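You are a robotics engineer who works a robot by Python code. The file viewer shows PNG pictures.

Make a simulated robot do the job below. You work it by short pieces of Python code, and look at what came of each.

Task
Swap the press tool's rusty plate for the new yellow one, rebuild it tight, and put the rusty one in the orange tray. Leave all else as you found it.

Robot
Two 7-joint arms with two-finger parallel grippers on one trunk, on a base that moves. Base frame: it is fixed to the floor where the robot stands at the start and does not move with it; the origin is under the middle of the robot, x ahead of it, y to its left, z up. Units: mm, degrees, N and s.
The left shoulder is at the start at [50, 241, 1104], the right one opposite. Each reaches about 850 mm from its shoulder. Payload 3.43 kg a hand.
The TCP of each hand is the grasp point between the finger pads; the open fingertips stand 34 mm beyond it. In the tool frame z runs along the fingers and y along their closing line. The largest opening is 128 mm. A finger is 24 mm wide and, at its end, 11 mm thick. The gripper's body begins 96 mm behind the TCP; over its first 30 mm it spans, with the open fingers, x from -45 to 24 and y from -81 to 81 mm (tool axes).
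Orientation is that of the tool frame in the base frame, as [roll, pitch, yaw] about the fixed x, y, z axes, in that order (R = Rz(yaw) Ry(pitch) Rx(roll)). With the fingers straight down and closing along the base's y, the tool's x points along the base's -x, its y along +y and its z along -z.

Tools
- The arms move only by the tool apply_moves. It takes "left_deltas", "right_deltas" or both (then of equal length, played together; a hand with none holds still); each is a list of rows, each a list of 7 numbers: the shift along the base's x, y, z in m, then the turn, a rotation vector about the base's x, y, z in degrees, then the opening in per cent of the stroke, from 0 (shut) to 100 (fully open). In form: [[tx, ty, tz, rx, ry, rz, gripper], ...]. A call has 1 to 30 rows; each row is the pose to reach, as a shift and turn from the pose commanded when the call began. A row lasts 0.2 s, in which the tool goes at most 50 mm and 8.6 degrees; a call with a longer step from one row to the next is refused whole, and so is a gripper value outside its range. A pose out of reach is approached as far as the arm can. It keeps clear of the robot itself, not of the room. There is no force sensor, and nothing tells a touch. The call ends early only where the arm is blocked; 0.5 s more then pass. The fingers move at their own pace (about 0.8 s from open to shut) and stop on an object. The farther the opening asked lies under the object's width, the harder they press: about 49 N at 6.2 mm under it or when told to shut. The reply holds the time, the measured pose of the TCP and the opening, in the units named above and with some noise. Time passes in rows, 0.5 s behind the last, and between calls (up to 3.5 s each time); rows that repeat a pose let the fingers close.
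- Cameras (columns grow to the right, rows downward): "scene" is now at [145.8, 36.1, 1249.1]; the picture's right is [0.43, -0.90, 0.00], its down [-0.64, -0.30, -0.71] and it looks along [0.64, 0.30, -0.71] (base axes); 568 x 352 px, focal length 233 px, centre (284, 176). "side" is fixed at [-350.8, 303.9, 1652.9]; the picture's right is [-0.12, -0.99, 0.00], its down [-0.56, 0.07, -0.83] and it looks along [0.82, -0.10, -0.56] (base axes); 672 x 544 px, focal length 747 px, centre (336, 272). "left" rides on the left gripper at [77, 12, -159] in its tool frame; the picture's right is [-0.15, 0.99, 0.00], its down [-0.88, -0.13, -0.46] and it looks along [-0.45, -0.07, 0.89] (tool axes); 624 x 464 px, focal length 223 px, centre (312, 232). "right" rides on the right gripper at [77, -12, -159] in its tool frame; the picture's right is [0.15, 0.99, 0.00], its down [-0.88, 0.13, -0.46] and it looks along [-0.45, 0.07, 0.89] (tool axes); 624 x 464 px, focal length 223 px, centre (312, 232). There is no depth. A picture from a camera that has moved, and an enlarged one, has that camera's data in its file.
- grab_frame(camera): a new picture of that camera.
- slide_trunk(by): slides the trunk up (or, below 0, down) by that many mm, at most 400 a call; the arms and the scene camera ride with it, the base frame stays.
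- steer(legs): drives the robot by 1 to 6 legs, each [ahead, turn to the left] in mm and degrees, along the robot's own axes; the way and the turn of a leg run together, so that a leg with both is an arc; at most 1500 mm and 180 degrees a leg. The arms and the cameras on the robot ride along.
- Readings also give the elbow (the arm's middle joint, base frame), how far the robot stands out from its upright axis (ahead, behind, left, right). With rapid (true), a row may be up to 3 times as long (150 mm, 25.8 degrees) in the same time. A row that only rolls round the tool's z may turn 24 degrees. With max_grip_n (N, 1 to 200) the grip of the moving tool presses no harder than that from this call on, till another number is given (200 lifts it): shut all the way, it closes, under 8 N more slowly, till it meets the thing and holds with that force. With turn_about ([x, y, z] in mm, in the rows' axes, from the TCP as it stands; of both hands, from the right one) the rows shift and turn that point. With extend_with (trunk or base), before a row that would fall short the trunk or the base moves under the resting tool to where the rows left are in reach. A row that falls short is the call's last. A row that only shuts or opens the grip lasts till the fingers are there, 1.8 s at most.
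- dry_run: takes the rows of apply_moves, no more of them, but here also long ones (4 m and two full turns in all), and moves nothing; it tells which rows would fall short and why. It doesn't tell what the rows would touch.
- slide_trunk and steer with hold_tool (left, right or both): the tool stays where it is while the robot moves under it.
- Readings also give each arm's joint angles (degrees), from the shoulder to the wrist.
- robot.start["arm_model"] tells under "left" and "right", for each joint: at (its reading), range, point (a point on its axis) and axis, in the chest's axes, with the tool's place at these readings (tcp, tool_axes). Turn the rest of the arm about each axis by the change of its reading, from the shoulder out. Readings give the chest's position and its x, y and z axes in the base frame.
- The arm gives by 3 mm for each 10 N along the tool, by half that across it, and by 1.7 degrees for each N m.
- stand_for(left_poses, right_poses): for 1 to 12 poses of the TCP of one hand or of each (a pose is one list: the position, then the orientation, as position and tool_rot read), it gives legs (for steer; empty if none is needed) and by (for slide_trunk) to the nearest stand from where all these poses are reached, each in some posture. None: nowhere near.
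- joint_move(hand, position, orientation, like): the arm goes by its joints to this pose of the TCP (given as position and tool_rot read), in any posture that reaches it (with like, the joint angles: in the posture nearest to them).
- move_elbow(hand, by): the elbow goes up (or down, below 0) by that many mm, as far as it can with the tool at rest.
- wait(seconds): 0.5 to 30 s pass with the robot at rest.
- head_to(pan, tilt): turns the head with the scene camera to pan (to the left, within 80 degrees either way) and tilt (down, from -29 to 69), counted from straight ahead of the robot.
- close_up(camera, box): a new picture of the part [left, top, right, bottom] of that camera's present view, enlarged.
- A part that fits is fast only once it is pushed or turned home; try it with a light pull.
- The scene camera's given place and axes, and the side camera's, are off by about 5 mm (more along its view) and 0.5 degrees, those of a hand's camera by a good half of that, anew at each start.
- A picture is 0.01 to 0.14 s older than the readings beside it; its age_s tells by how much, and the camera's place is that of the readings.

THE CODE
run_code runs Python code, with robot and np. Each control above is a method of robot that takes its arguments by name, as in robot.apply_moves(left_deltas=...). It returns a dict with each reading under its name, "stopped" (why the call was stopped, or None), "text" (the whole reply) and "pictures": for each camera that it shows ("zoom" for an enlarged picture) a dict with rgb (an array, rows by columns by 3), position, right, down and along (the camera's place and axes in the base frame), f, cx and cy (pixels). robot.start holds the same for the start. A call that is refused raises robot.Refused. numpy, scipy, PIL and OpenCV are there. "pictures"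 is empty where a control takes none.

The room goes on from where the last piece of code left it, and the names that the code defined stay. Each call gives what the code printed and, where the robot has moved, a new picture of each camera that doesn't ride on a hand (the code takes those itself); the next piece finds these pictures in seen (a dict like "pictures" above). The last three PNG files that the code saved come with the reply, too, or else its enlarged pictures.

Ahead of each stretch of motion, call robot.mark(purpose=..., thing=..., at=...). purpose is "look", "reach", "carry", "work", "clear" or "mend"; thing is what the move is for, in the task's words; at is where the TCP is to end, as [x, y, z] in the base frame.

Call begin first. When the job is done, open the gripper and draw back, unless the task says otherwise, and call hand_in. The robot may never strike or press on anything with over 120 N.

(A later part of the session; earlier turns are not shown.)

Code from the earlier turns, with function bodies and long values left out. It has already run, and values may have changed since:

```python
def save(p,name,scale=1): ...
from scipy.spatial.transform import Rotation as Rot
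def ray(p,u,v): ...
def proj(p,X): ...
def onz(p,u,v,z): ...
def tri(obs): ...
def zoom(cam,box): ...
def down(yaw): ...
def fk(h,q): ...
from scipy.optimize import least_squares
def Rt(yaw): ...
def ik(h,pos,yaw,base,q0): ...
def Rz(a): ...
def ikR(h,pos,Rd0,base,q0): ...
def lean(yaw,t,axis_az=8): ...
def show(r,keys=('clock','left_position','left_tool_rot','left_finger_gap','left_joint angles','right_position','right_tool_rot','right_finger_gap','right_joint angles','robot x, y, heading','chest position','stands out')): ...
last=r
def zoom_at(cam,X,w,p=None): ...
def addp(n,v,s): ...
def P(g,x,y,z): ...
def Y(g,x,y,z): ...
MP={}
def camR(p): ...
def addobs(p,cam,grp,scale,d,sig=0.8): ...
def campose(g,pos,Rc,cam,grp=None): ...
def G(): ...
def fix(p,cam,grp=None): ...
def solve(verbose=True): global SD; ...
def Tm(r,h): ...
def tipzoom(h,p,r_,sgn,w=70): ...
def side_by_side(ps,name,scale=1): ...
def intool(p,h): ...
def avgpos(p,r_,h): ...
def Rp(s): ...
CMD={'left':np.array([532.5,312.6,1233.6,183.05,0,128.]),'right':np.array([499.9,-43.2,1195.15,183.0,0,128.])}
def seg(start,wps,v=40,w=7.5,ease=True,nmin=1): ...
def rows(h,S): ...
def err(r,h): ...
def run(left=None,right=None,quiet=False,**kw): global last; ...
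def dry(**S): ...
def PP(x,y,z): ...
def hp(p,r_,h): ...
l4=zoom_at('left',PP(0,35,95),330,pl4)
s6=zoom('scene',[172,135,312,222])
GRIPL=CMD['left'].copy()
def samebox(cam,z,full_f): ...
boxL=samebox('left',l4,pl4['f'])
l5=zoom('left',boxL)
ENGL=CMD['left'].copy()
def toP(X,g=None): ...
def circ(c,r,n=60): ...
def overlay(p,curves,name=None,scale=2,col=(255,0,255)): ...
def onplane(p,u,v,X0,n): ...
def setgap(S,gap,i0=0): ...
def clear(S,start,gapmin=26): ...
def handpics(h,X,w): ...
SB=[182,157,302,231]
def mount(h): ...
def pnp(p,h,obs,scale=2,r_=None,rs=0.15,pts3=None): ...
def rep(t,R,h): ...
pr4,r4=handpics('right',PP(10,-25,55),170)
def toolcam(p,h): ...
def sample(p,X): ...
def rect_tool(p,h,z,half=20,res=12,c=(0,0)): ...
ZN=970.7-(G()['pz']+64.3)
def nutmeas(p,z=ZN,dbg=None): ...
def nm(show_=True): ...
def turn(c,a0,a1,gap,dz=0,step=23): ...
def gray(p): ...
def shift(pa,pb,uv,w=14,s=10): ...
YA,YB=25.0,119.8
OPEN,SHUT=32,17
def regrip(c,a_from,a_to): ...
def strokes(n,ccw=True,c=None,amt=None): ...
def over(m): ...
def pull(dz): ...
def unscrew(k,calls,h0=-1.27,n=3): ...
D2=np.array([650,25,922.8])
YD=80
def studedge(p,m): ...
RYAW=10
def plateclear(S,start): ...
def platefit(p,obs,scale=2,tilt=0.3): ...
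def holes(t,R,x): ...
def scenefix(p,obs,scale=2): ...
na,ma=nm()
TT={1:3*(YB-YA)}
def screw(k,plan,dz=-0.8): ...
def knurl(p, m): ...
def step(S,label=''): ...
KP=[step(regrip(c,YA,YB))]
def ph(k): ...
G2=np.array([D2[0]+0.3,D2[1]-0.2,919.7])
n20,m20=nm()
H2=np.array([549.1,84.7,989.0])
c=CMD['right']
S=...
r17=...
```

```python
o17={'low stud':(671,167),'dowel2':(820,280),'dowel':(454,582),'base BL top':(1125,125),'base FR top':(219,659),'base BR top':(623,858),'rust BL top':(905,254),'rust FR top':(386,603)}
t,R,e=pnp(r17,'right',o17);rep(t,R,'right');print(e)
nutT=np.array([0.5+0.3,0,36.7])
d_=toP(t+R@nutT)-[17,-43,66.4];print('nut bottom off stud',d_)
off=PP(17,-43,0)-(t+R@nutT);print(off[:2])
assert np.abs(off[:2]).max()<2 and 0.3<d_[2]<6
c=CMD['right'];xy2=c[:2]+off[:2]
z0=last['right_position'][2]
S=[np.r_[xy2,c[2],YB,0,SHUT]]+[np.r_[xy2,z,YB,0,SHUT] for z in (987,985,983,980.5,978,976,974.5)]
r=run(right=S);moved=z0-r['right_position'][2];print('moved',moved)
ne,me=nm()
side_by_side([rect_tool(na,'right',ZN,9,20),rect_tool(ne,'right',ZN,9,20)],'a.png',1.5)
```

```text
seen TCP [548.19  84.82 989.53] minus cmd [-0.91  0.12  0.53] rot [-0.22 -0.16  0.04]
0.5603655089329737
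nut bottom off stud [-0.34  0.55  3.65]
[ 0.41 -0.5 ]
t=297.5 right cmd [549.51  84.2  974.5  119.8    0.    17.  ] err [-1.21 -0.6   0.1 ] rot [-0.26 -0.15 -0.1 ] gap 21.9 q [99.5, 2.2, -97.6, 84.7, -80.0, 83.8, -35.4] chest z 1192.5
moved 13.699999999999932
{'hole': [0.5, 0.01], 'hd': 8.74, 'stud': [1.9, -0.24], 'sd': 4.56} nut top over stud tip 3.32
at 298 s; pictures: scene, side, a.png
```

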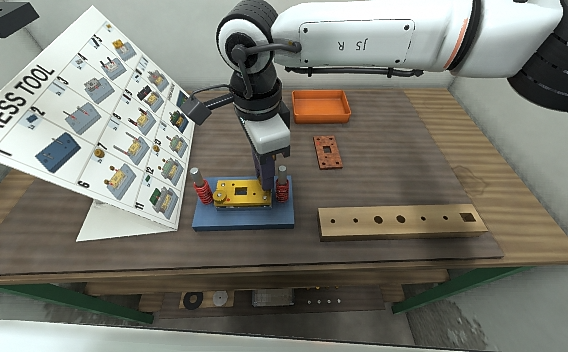

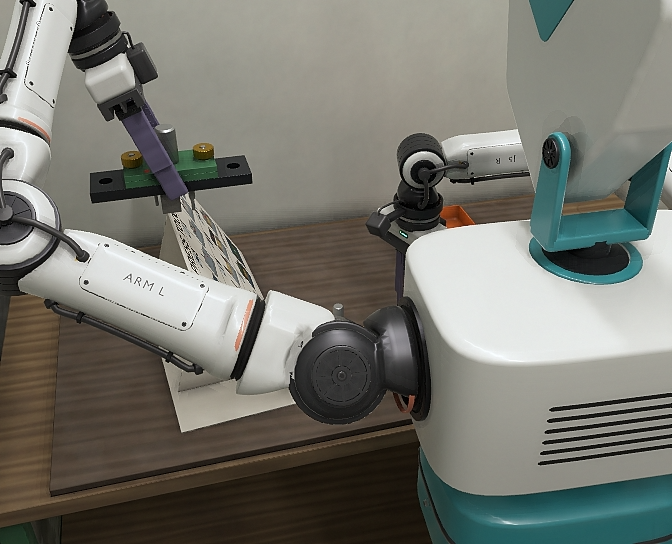

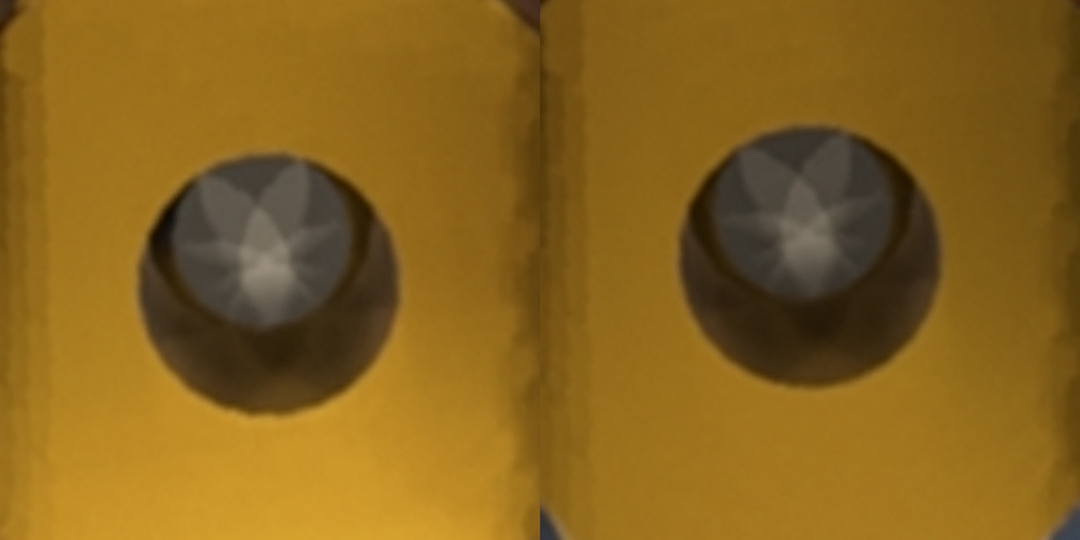

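```python
robot.mark(purpose='work',thing='far right nut on the yellow plate',at=[549.2,84.3,971.3])
c=np.array([549.3,84.3,973.9])
S=[np.r_[c,YB,0,SHUT]]+turn(c,YB,YA,SHUT,step=23.8)
S+=regrip(c,YA,YB)+turn(c,YB,YA,SHUT,step=23.8)+regrip(c,YA,YB)+turn(c,YB,YA,SHUT,step=23.8)
r=run(right=S);TT[2]=3*(YB-YA)
nf,mf=nm()
if over(mf)<3.1:
    ng,mg=screw(2,[3,3,3])
    s31=zoom('scene',SB);save(s31,'c.png',1.7)
    side_by_side([rect_tool(r4,'right',ZN),rect_tool(nf,'right',ZN),rect_tool(ng,'right',ZN)],'a.png',1.2)
else: side_by_side([rect_tool(ne,'right',ZN,9,20),rect_tool(nf,'right',ZN,9,20)],'a.png',1.5)
```

```text
t=304.9 right cmd [549.3  84.3 973.9  25.    0.   17. ] err [-0.2  0.4 -1. ] rot [ 0.05  0.13 -0.1 ] gap 22.3 q [103.4, 1.6, -102.7, 84.9, -75.2, 79.1, 58.5] chest z 1192.7
{'hole': [-0.27, 0.16], 'hd': 8.74, 'stud': [0.9, -0.15], 'sd': 5.94} nut top over stud tip 2.79
t=315.1 turned 569 seen 1.88 hole [-1.1   0.21] sd 6.04 err (array([-0.3,  1.5, -2.3]), array([-0.27,  0.1 , -0.1 ])) gap 21.6
t=325.1 turned 853 seen 1.00 hole [-0.13  0.18] sd 6.11 err (array([-1.2,  0.9, -0.5]), array([-0.04,  0.31, -0.1 ])) gap 21.6
t=335.4 turned 1138 seen 0.05 hole [0.24 0.12] sd 6.12 err (array([-1.2,  0.9,  0.3]), array([-0. ,  0. , -0.2])) gap 22.0
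at 335 s; pictures: scene, side, c.png, a.png
```

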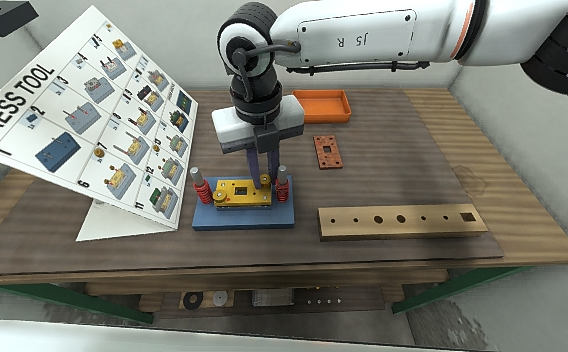

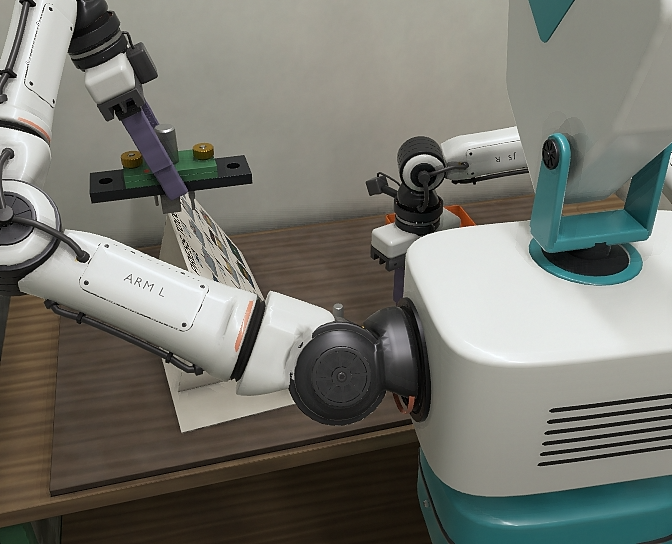

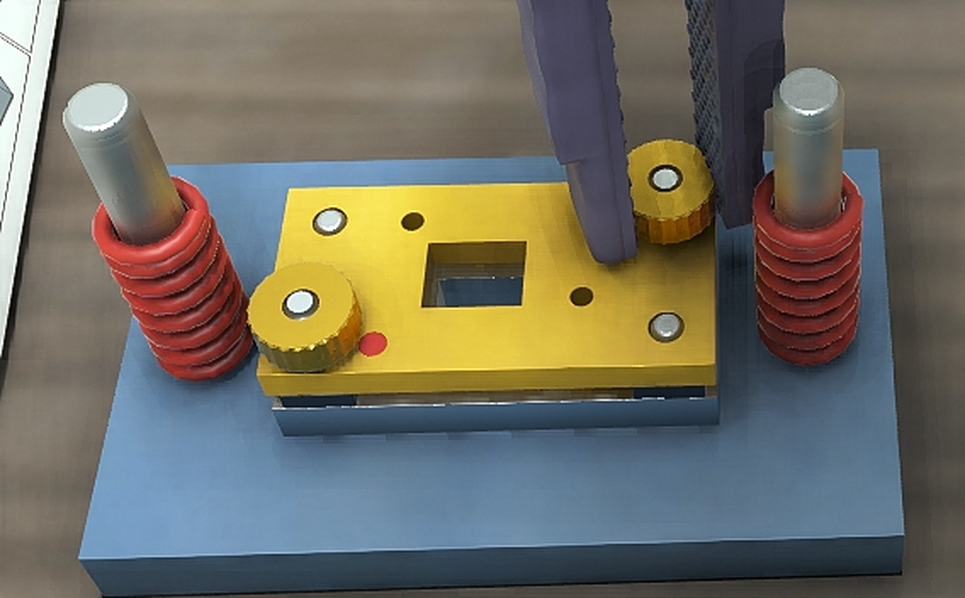

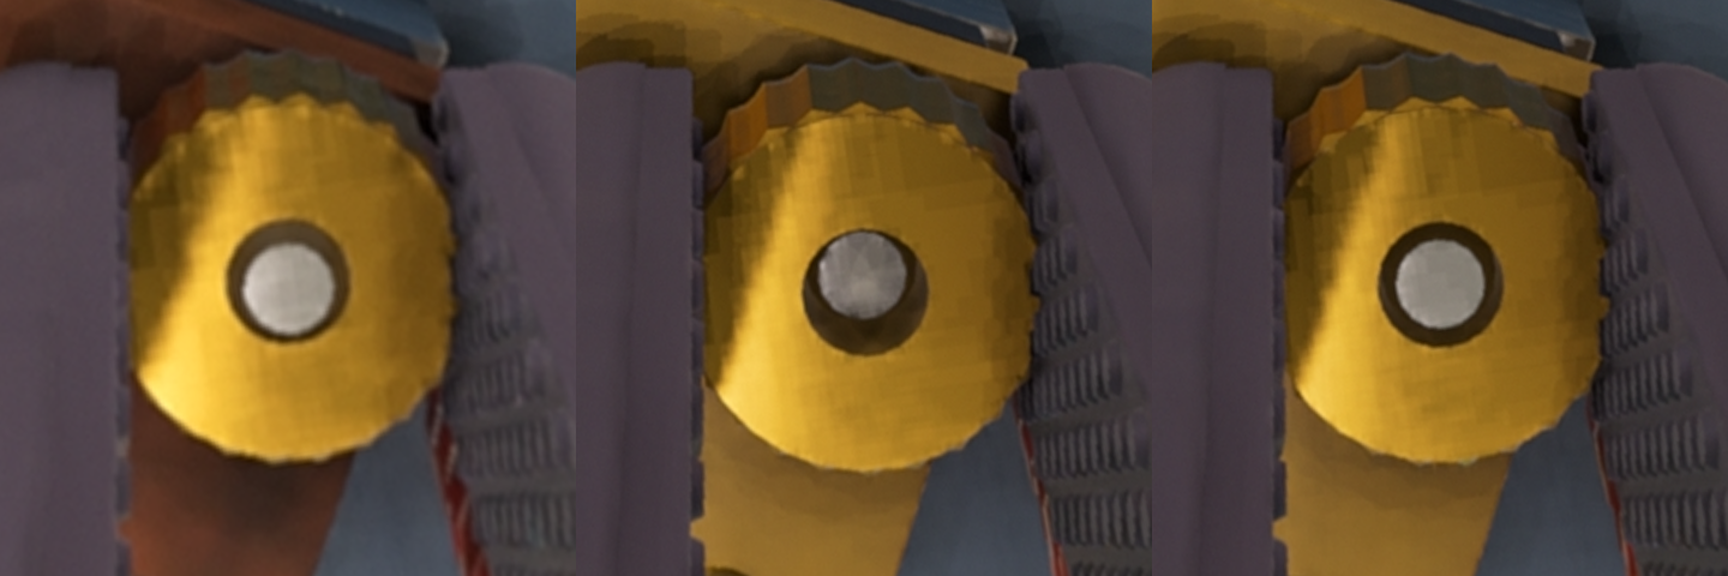

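```python
nh,mh=screw(2,[3],dz=0)
c=CMD['right'][:3].copy()
KP=[step(strokes(1,ccw=False))]
KP.append(step(regrip(c,YA,YB)+turn(c,YB,YB-20,SHUT,step=7)))
for i in range(6):
    KP.append(step(turn(c,CMD['right'][3],CMD['right'][3]-10,SHUT,step=6)))
    slip=(ph(KP[-1])-ph(KP[-2])+2.5)%15-2.5;print('slip',slip)
    if slip>8.5 or KP[-1][2]>2.2: break
side_by_side([rect_tool(k[0],'right',ZN) for k in KP[-3:]],'a.png',1.2)
```

```text
t=345.1 turned 1422 seen -0.83 hole [-0.55  0.14] sd 6.16 err (array([-0.7, -0.3, -2.4]), array([-0.08,  0.18, -0.2 ])) gap 22.4
 t=348.8 yaw 25.0 lag 0.10 seen -1.22 hole [0.22 0.11] knurl [(np.float64(-5.5), np.float64(8.2)), (np.float64(1.8), np.float64(3.0))] base turn 0.03 gap 21.7 None
 t=352.7 yaw 99.8 lag 0.20 seen -1.24 hole [ 0.17 -0.  ] knurl [(np.float64(-6.6), np.float64(2.7)), (np.float64(-6.4), np.float64(5.3))] base turn 0.02 gap 21.9 None
 t=353.5 yaw 89.8 lag 0.90 seen -1.23 hole [ 0.36 -0.02] knurl [(np.float64(-4.8), np.float64(3.1)), (np.float64(-4.6), np.float64(5.1))] base turn 0.01 gap 22.0 None
slip 1.7918866584516433
 t=354.5 yaw 79.8 lag 0.50 seen -1.20 hole [0.47 0.01] knurl [(np.float64(5.1), np.float64(3.9)), (np.float64(5.3), np.float64(5.5))] base turn 0.01 gap 23.0 None
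slip 9.892627280929696
at 354 s; pictures: scene, side, a.png
```

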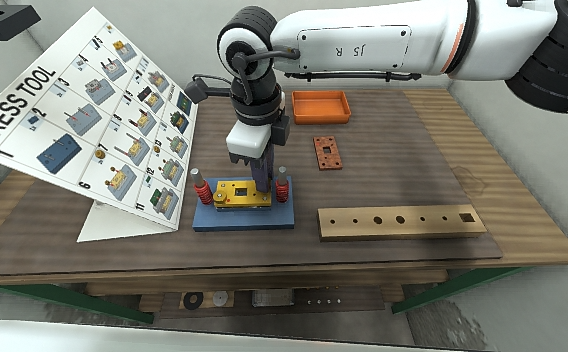

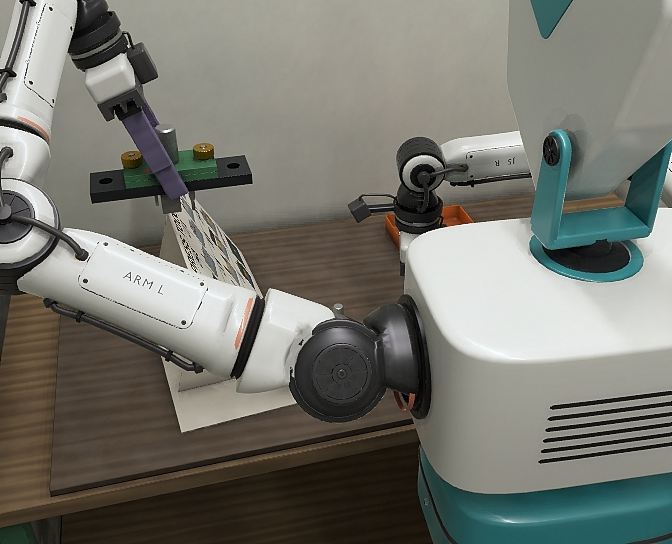

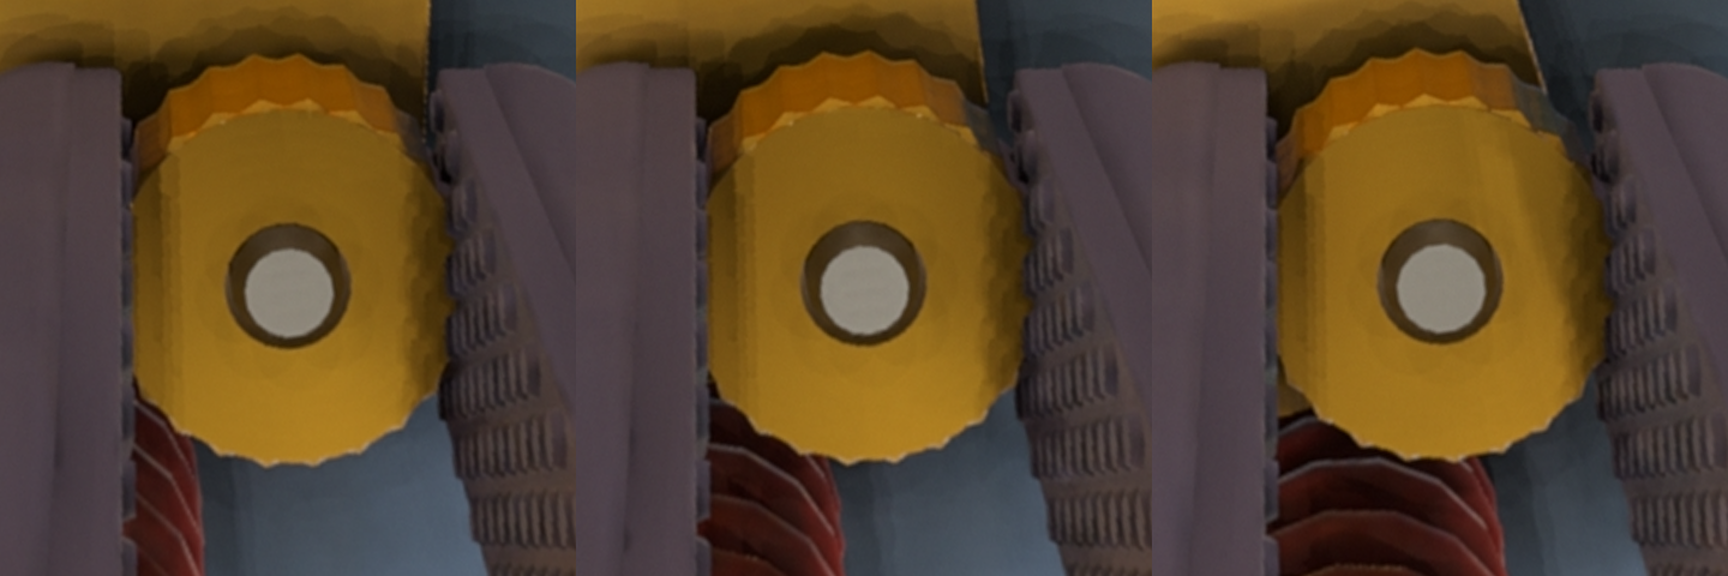

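```python
robot.mark(purpose='clear',thing='far right nut',at=[700,-50,945])
c=CMD['right']
r=run(right=[np.r_[c[:5],36]],quiet=True)
nt2,mt2=nm()
c=CMD['right']
S=[c+[0,0,9,0,0,0]]
S+=seg(S[-1],[[556,85,1000,78,0,36],[615,55,1003,55,0,36],[680,-25,972,22,0,36],[700,-50,945,RYAW,0,36]],v=32,w=8.2)
setgap(S,72,5)
print(len(S),clear(S,c,22));print(np.array(S).round().tolist())
if clear(S,c,22)>3:
    r=run(right=S)
    s33=zoom('scene',SB);save(s33,'c.png',2.5)
    l7=zoom('left',boxL);save(l7,'a.png',1.5)
    print([shift(l5,l7,uv,w=16,s=8) for uv in [(188,70),(372,38),(312,263),(229,220),(333,400)]],last['left_finger_gap'],err(last,'left'),last['left_joint angles'])
```

```text
{'hole': [0.68, -0.07], 'hd': 8.69, 'stud': [0.19, 0.02], 'sd': 6.15} nut top over stud tip -1.17
13 16.3
[[549.0, 84.0, 981.0, 80.0, 0.0, 36.0], [552.0, 85.0, 994.0, 79.0, 0.0, 36.0], [563.0, 84.0, 1001.0, 76.0, 0.0, 36.0], [580.0, 76.0, 1002.0, 69.0, 0.0, 36.0], [601.0, 65.0, 1003.0, 61.0, 0.0, 36.0], [618.0, 53.0, 1003.0, 54.0, 0.0, 72.0], [633.0, 38.0, 1000.0, 47.0, 0.0, 72.0], [647.0, 20.0, 995.0, 40.0, 0.0, 72.0], [661.0, 2.0, 987.0, 33.0, 0.0, 72.0], [673.0, -16.0, 977.0, 26.0, 0.0, 72.0], [686.0, -32.0, 966.0, 19.0, 0.0, 72.0], [696.0, -44.0, 952.0, 13.0, 0.0, 72.0], [700.0, -50.0, 945.0, 10.0, 0.0, 72.0]]
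t=358.0 right cmd [700. -50. 945.  10.   0.  72.] err [-0.6  0.4 -1.2] rot [ 0.16  0.23 -0.3 ] gap 71.6 q [97.2, 13.4, -105.7, 64.0, -77.2, 80.6, 41.8] chest z 1192.3
[array([ 0.34, -1.78,  0.63]), array([3.19, 4.96, 0.26]), array([ 0.05, -1.55,  0.81]), array([ 5.39, -2.18,  0.54]), array([-0.18, -1.03,  0.8 ])] 56.0 (array([-1.1, -0.9,  0.3]), array([-0.12,  0.15, -0.06])) [-32.4, 114.7, 65.7, 78.8, 128.4, -114.5, -61.0]
at 358 s; pictures: scene, side, c.png, a.png
```

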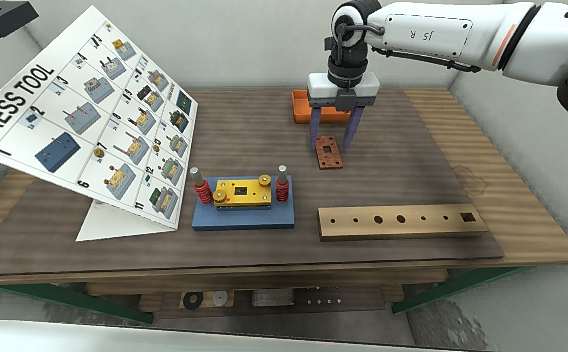

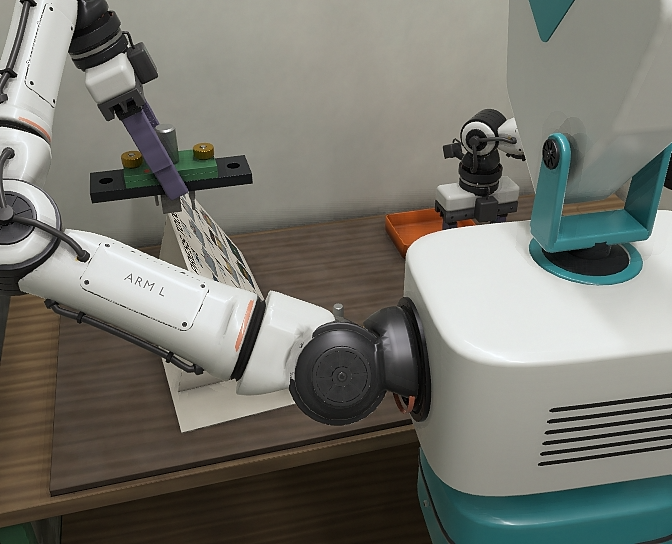

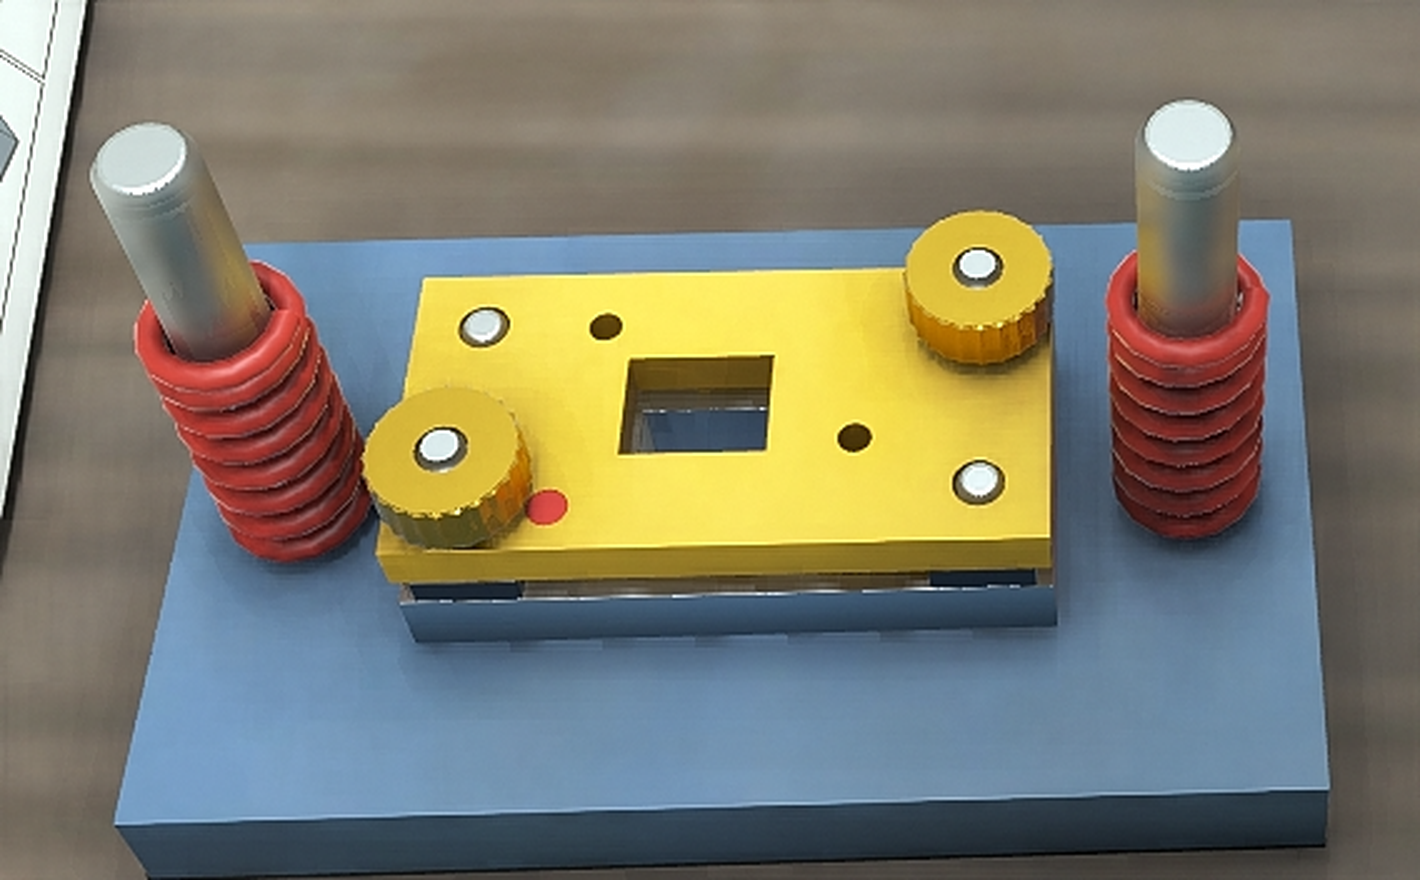

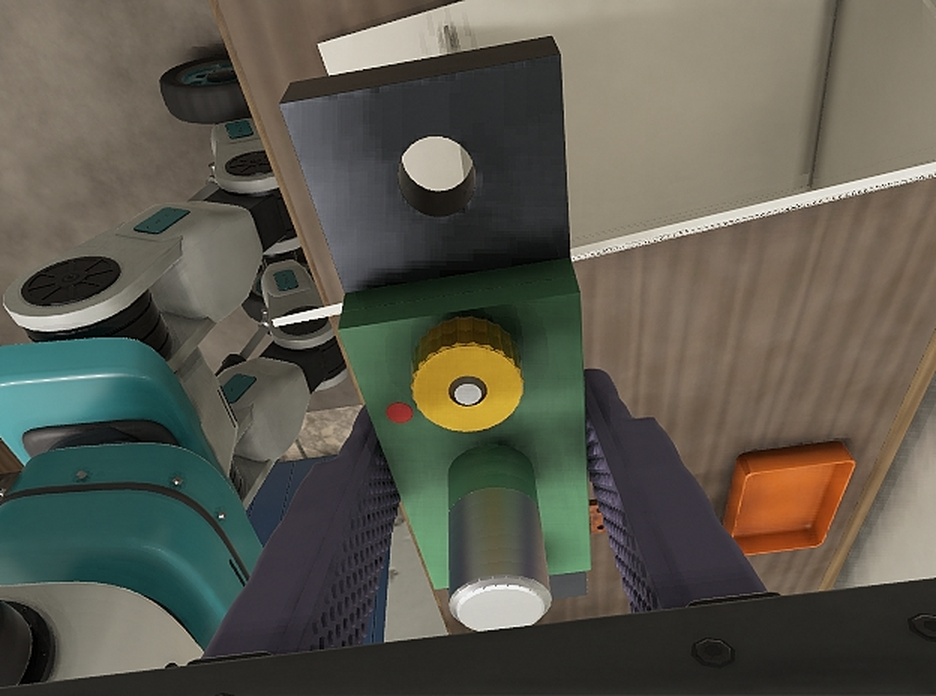

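```python
robot.mark(purpose='carry',thing="press tool's upper half",at=[float(x) for x in GRIPL[:3]])
S=seg(CMD['left'],[[516,260,1200,98.4,20,0],[524,150,1120,98.4,20,0],ENGL+[0,0,45,0,0,0],ENGL+[0,0,17,0,0,0]],v=36)+[ENGL+[0,0,11.5,0,0,0]]
print(len(S));print(np.array(S)[:,:3].round().tolist())
d=robot.dry_run(left_deltas=rows('left',S))['text'];print(d)
if d.startswith('every'):
    r=run(left=S)
    l8=hp(zoom('left',boxL),last,'left')
    s34=zoom('scene',[172,125,312,212])
    save(l8,'a.png',2);save(s34,'c.png',2)
```

```text
14
[[502.0, 406.0, 1252.0], [505.0, 378.0, 1246.0], [508.0, 346.0, 1236.0], [511.0, 315.0, 1224.0], [514.0, 284.0, 1211.0], [516.0, 255.0, 1197.0], [519.0, 224.0, 1181.0], [521.0, 194.0, 1163.0], [523.0, 168.0, 1141.0], [524.0, 148.0, 1117.0], [525.0, 133.0, 1087.0], [525.0, 130.0, 1059.0], [525.0, 130.0, 1045.0], [525.0, 130.0, 1039.0]]
every row is in reach
t=361.9 left cmd [ 525.4  130.5 1039.4   98.4   20.     0. ] err [ 1.3  1.  -1.7] rot [-0.14  0.24 -0.1 ] gap 56.0 q [-51.9, 137.5, 57.4, 116.6, 121.8, -56.1, -25.5] chest z 1192.5
at 362 s; pictures: scene, side, a.png, c.png
```

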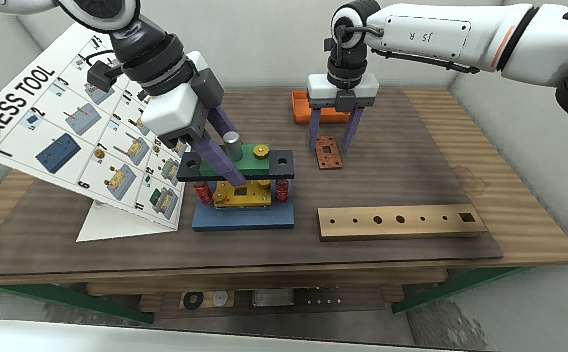

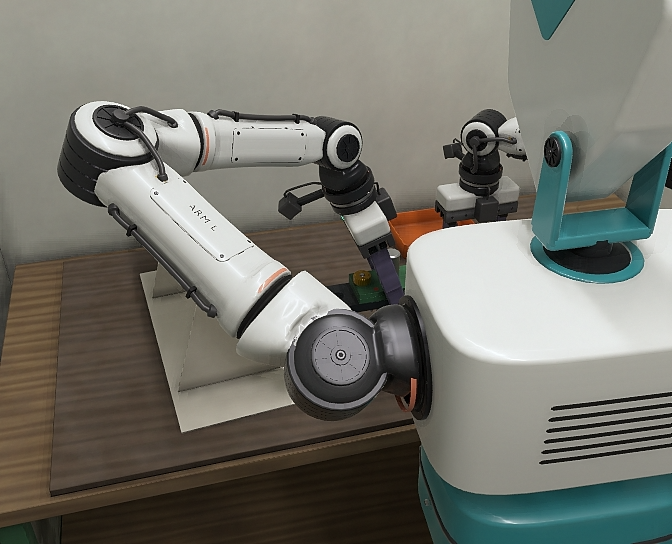

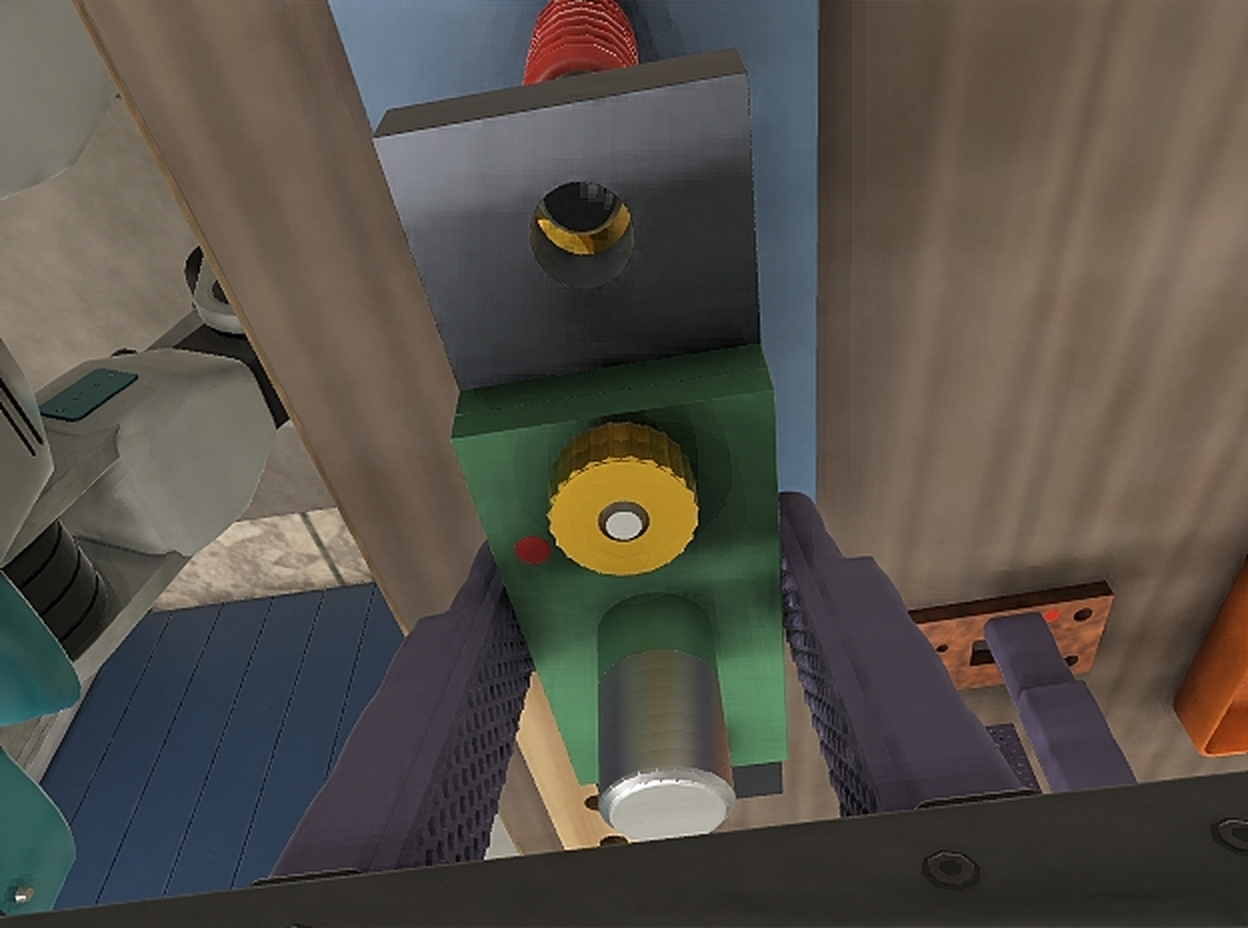

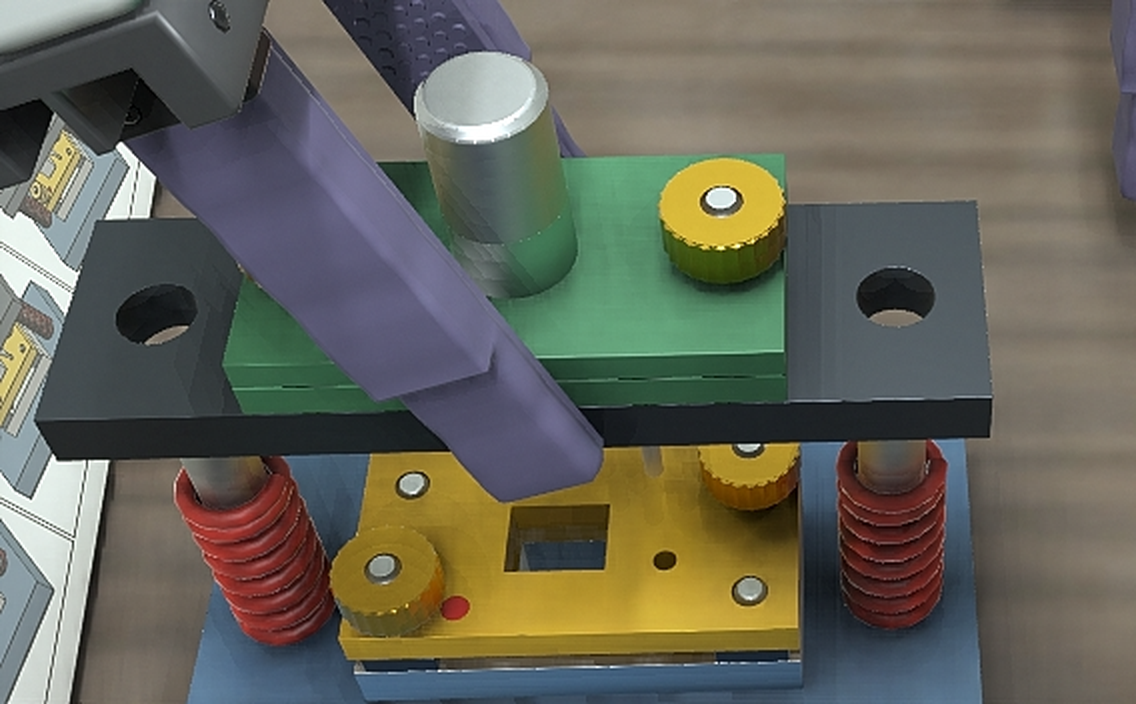

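```python
l9=hp(zoom('left',[190,10,410,174]),last,'left');save(l9,'a.png',2)
l10=hp(zoom('left',[241,84,345,161]),last,'left');save(l10,'b.png',2)
```

```text
at 362 s; pictures: a.png, b.png
```

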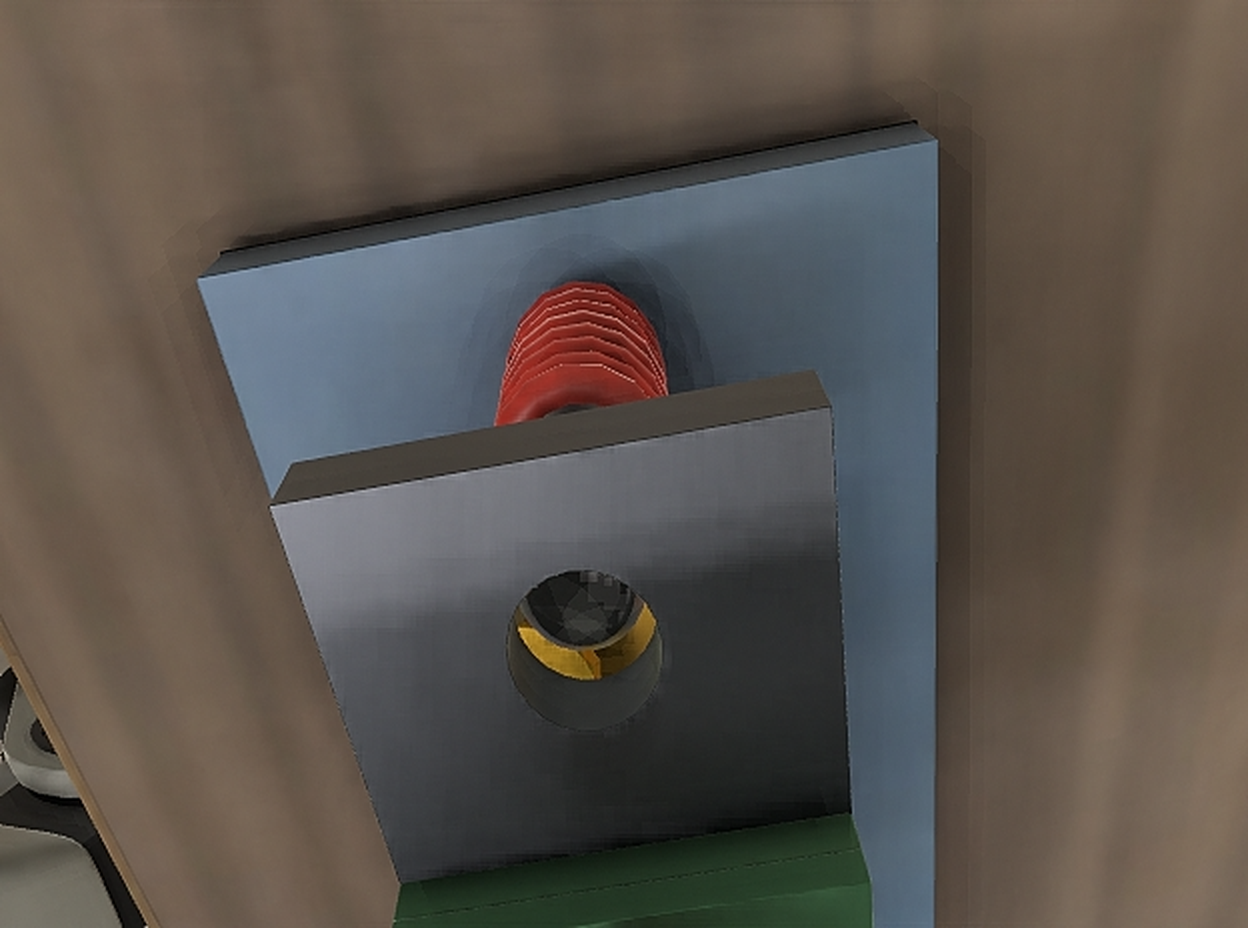

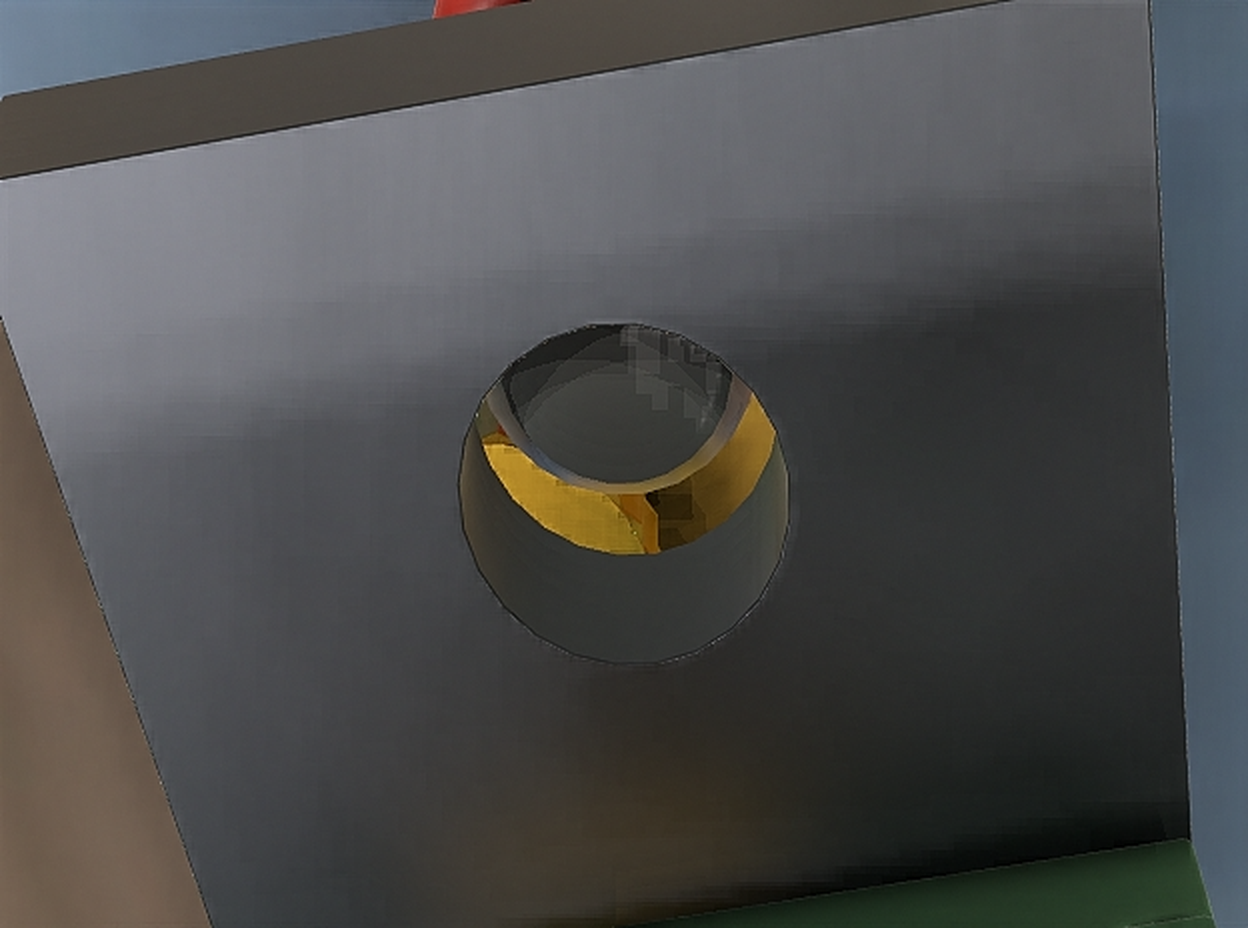

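```python
def jointfit(views):
    g=G();cen=PP(0,0,90)
    cams={}
    for p,cam,st,mv in views: cams.setdefault(cam,len(cams))
    def A(x,X): return Rot.from_rotvec(np.radians(x[3:6])).as_matrix()@(X-cen)+cen+x[:3]
    def f(x):
        out=[]
        for p,cam,st,mv in views:
            y=x[6+6*cams[cam]:12+6*cams[cam]];q=fix(p,cam);R=Rot.from_rotvec(np.radians(y[3:])).as_matrix()@camR(q)
            q.update(position=q['position']+y[:3],right=R[:,0],down=R[:,1],along=R[:,2])
            for k,uv in st.items(): out.append((proj(q,MP[k](g))-np.array(uv)/2)/0.6)
            for k,uv in mv.items(): out.append((proj(q,A(x,MP[k](g)))-np.array(uv)/2)/0.6)
        pri=np.tile([1.5,1.5,1.5,.12,.12,.12],len(cams))
        return np.r_[np.concatenate(out),x[6:]/pri]
    s=least_squares(f,np.r_[0,0,40,np.zeros(3+6*len(cams))],loss='soft_l1',f_scale=2);x=s.x
    sd=np.sqrt(np.diag(np.linalg.inv(s.jac.T@s.jac)))
    print('shift',x[:3],'turn',x[3:6],'sd',sd[:6],'rms',np.sqrt(np.mean(s.fun**2)),'max',np.abs(s.fun).max())
    for sg in (1,-1): print(' hole bottom off pillar top',toP(A(x,PP(0,78*sg,g['kb'])))-[0,78*sg,g['pilh']])
    return x
x=jointfit([
 (l9,'left',{'base FL top':(198,279),'base BL top':(938,141),'base FL bot':(221,252),'base BL bot':(916,121)},{'black FL top':(270,507),'black BL top':(832,406),'black FL bot':(292,464),'black BL bot':(813,369),'green FL bot':(400,885),'green BL bot':(850,813)}),
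 (l10,'left',{'Lpillar top':(618,368)},{}),
 (l8,'left',{},{'Lstud top':(623,525),'green FL top':(452,438),'green BL top':(773,390),'green BR top':(787,761),'black BR top':(783,793)}),
 (s34,'scene',{'low stud':(383,565),'dowel':(750,589),'dowel2':(412,483),'die FR bot':(803,686),'die FL bot':(366,699),'rust FR top':(800,622),'rust FL top':(339,637)},
   {'shank top':(482,88),'Rstud top':(721,198),'black FL top':(35,421),'black FR top':(992,397),'black BR top':(976,201),'black BL top':(95,221),'green FR top':(785,351),'green BR top':(784,154),'green FL top':(223,365),'black FR bot':(990,437),'black FL bot':(56,460)})])
```

```text
shift [ 0.67 -0.31 42.45] turn [-0.03  0.38  0.13] sd [0.13 0.1  0.28 0.11 0.17 0.08] rms 0.909693544478955 max 3.291153198634523
 hole bottom off pillar top [ 0.38 -0.4   3.84]
 hole bottom off pillar top [ 0.74 -0.4   3.76]
at 362 s; pictures: none, as the robot has not moved
```

```python
c=CMD['left'];xyL=c[:2]+[-0.6,0.35];YL=98.3
z0=last['left_position'][2]
S=[np.r_[xyL,c[2]-dz,YL,20,0] for dz in (0.7,2.5,4.5,6.5,9,12)]
r=run(left=S);moved=z0-r['left_position'][2];print('moved',moved)
if moved>10:
    z0=r['left_position'][2];c=CMD['left']
    S=[np.r_[xyL,c[2]-dz,YL,20,0] for dz in (4,9,14,18,20)]
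    r=run(left=S);print('moved',z0-r['left_position'][2],'of 20')
l11=hp(zoom('left',boxL),last,'left')
s35=zoom('scene',[172,135,312,222])
save(l11,'a.png',1.5);save(s35,'c.png',2)
```

```text
t=363.4 left cmd [ 524.8   130.85 1027.4    98.3    20.      0.  ] err [-0.9   0.05 -0.8 ] rot [-0.14  0.28  0.09] gap 56.0 q [-52.8, 137.6, 56.4, 117.3, 120.4, -54.4, -25.0] chest z 1192.5
moved 11.100000000000136
t=364.8 left cmd [ 524.8   130.85 1007.4    98.3    20.      0.  ] err [-0.3   0.35 -0.2 ] rot [-0.14  0.28 -0.01] gap 56.0 q [-54.6, 138.0, 54.7, 117.8, 118.1, -51.8, -24.6] chest z 1192.5
moved 19.399999999999864 of 20
at 365 s; pictures: scene, side, a.png, c.png
```

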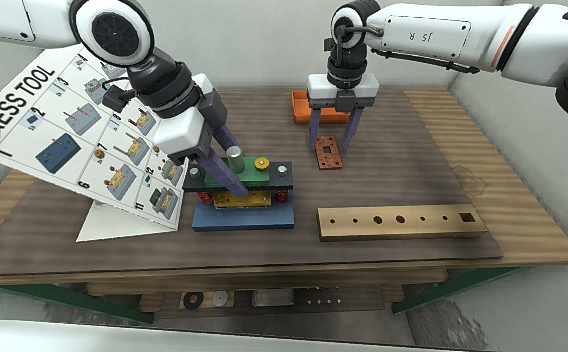

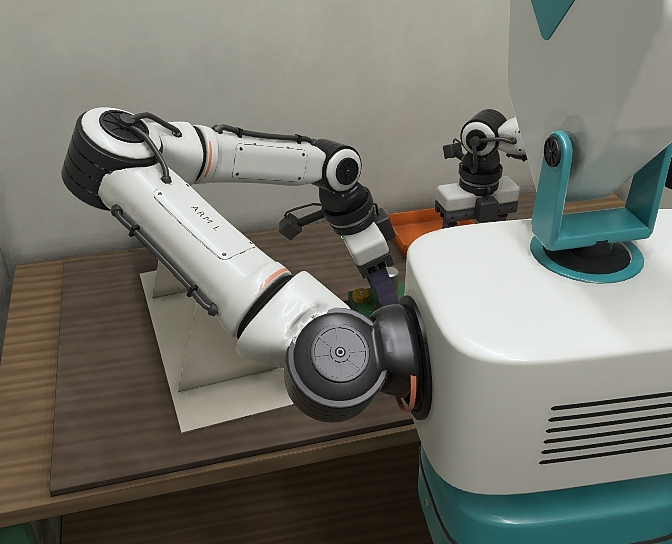

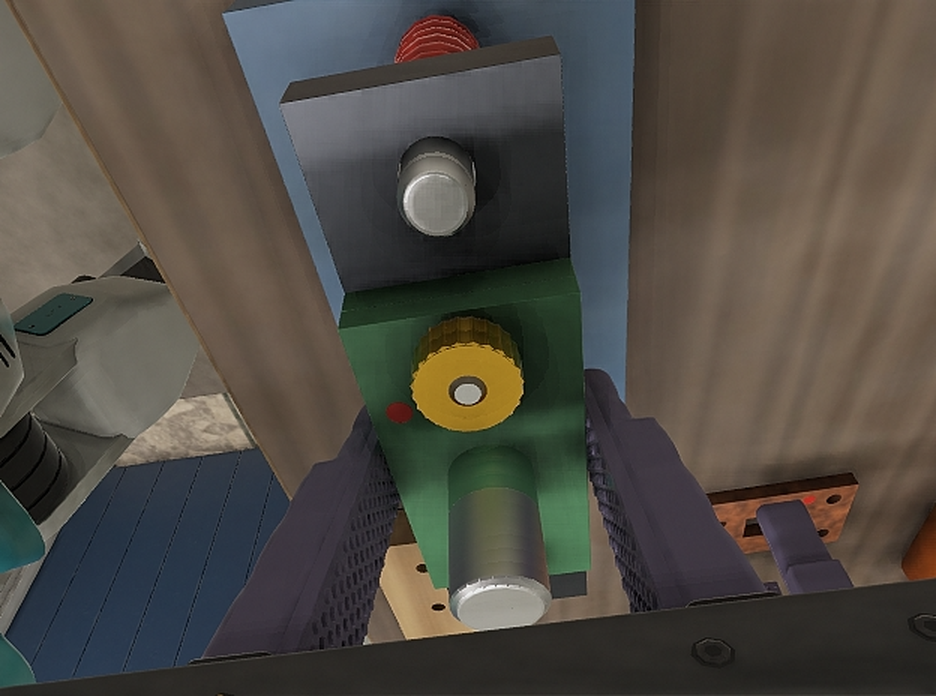

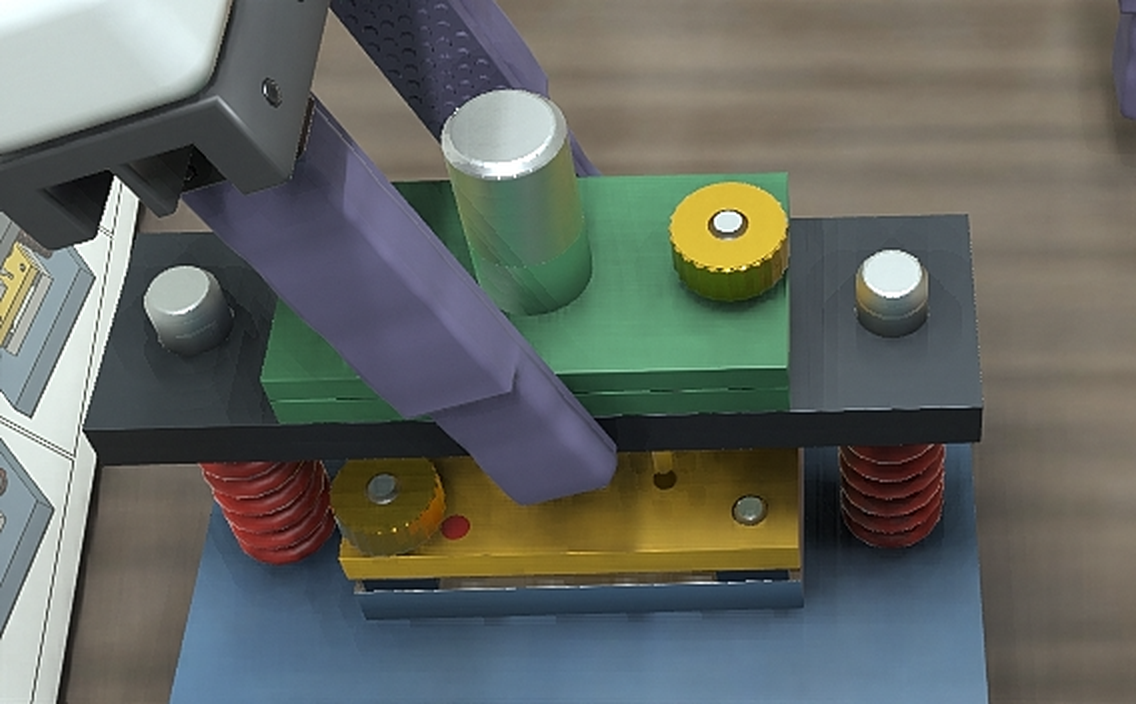

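```python
c=CMD['left'];z0=last['left_position'][2]
S=[np.r_[xyL,c[2]-dz,YL,20,0] for dz in (2,4,6,8,10,11.5,12.3)]
r=run(left=S);print('moved',z0-r['left_position'][2],'of 12.3')
l12=hp(zoom('left',boxL),last,'left')
s36=zoom('scene',[172,135,312,222])
side_by_side([l4,l12],'a.png',1.5);side_by_side([s6,s36],'c.png',1.7)
for nm_,uv in dict(Lp=(90,143),Rp=(446,135),shank=(257,82),Rstud=(366,128),blackFR=(489,218),blackFL=(53,230),dieFR=(401,301),dowel=(375,253)).items(): print(nm_,shift(s6,s36,uv,w=12,s=8))
```

```text
t=366.5 left cmd [524.8  130.85 995.1   98.3   20.     0.  ] err [-0.3  -0.95 -0.6 ] rot [-0.13  0.18  0.03] gap 56.0 q [-55.6, 138.5, 53.7, 118.2, 116.5, -50.0, -24.0] chest z 1192.5
moved 12.700000000000045 of 12.3
Lp [0.85 2.04 0.91]
Rp [0.64 1.95 0.97]
shank [1.68 1.8  0.98]
Rstud [1.11 2.09 0.96]
blackFR [1.62 2.07 0.95]
blackFL [-0.09  1.14  0.98]
dieFR [0.63 2.26 0.96]
dowel [-0.17  1.72  0.77]
at 367 s; pictures: scene, side, a.png, c.png
```

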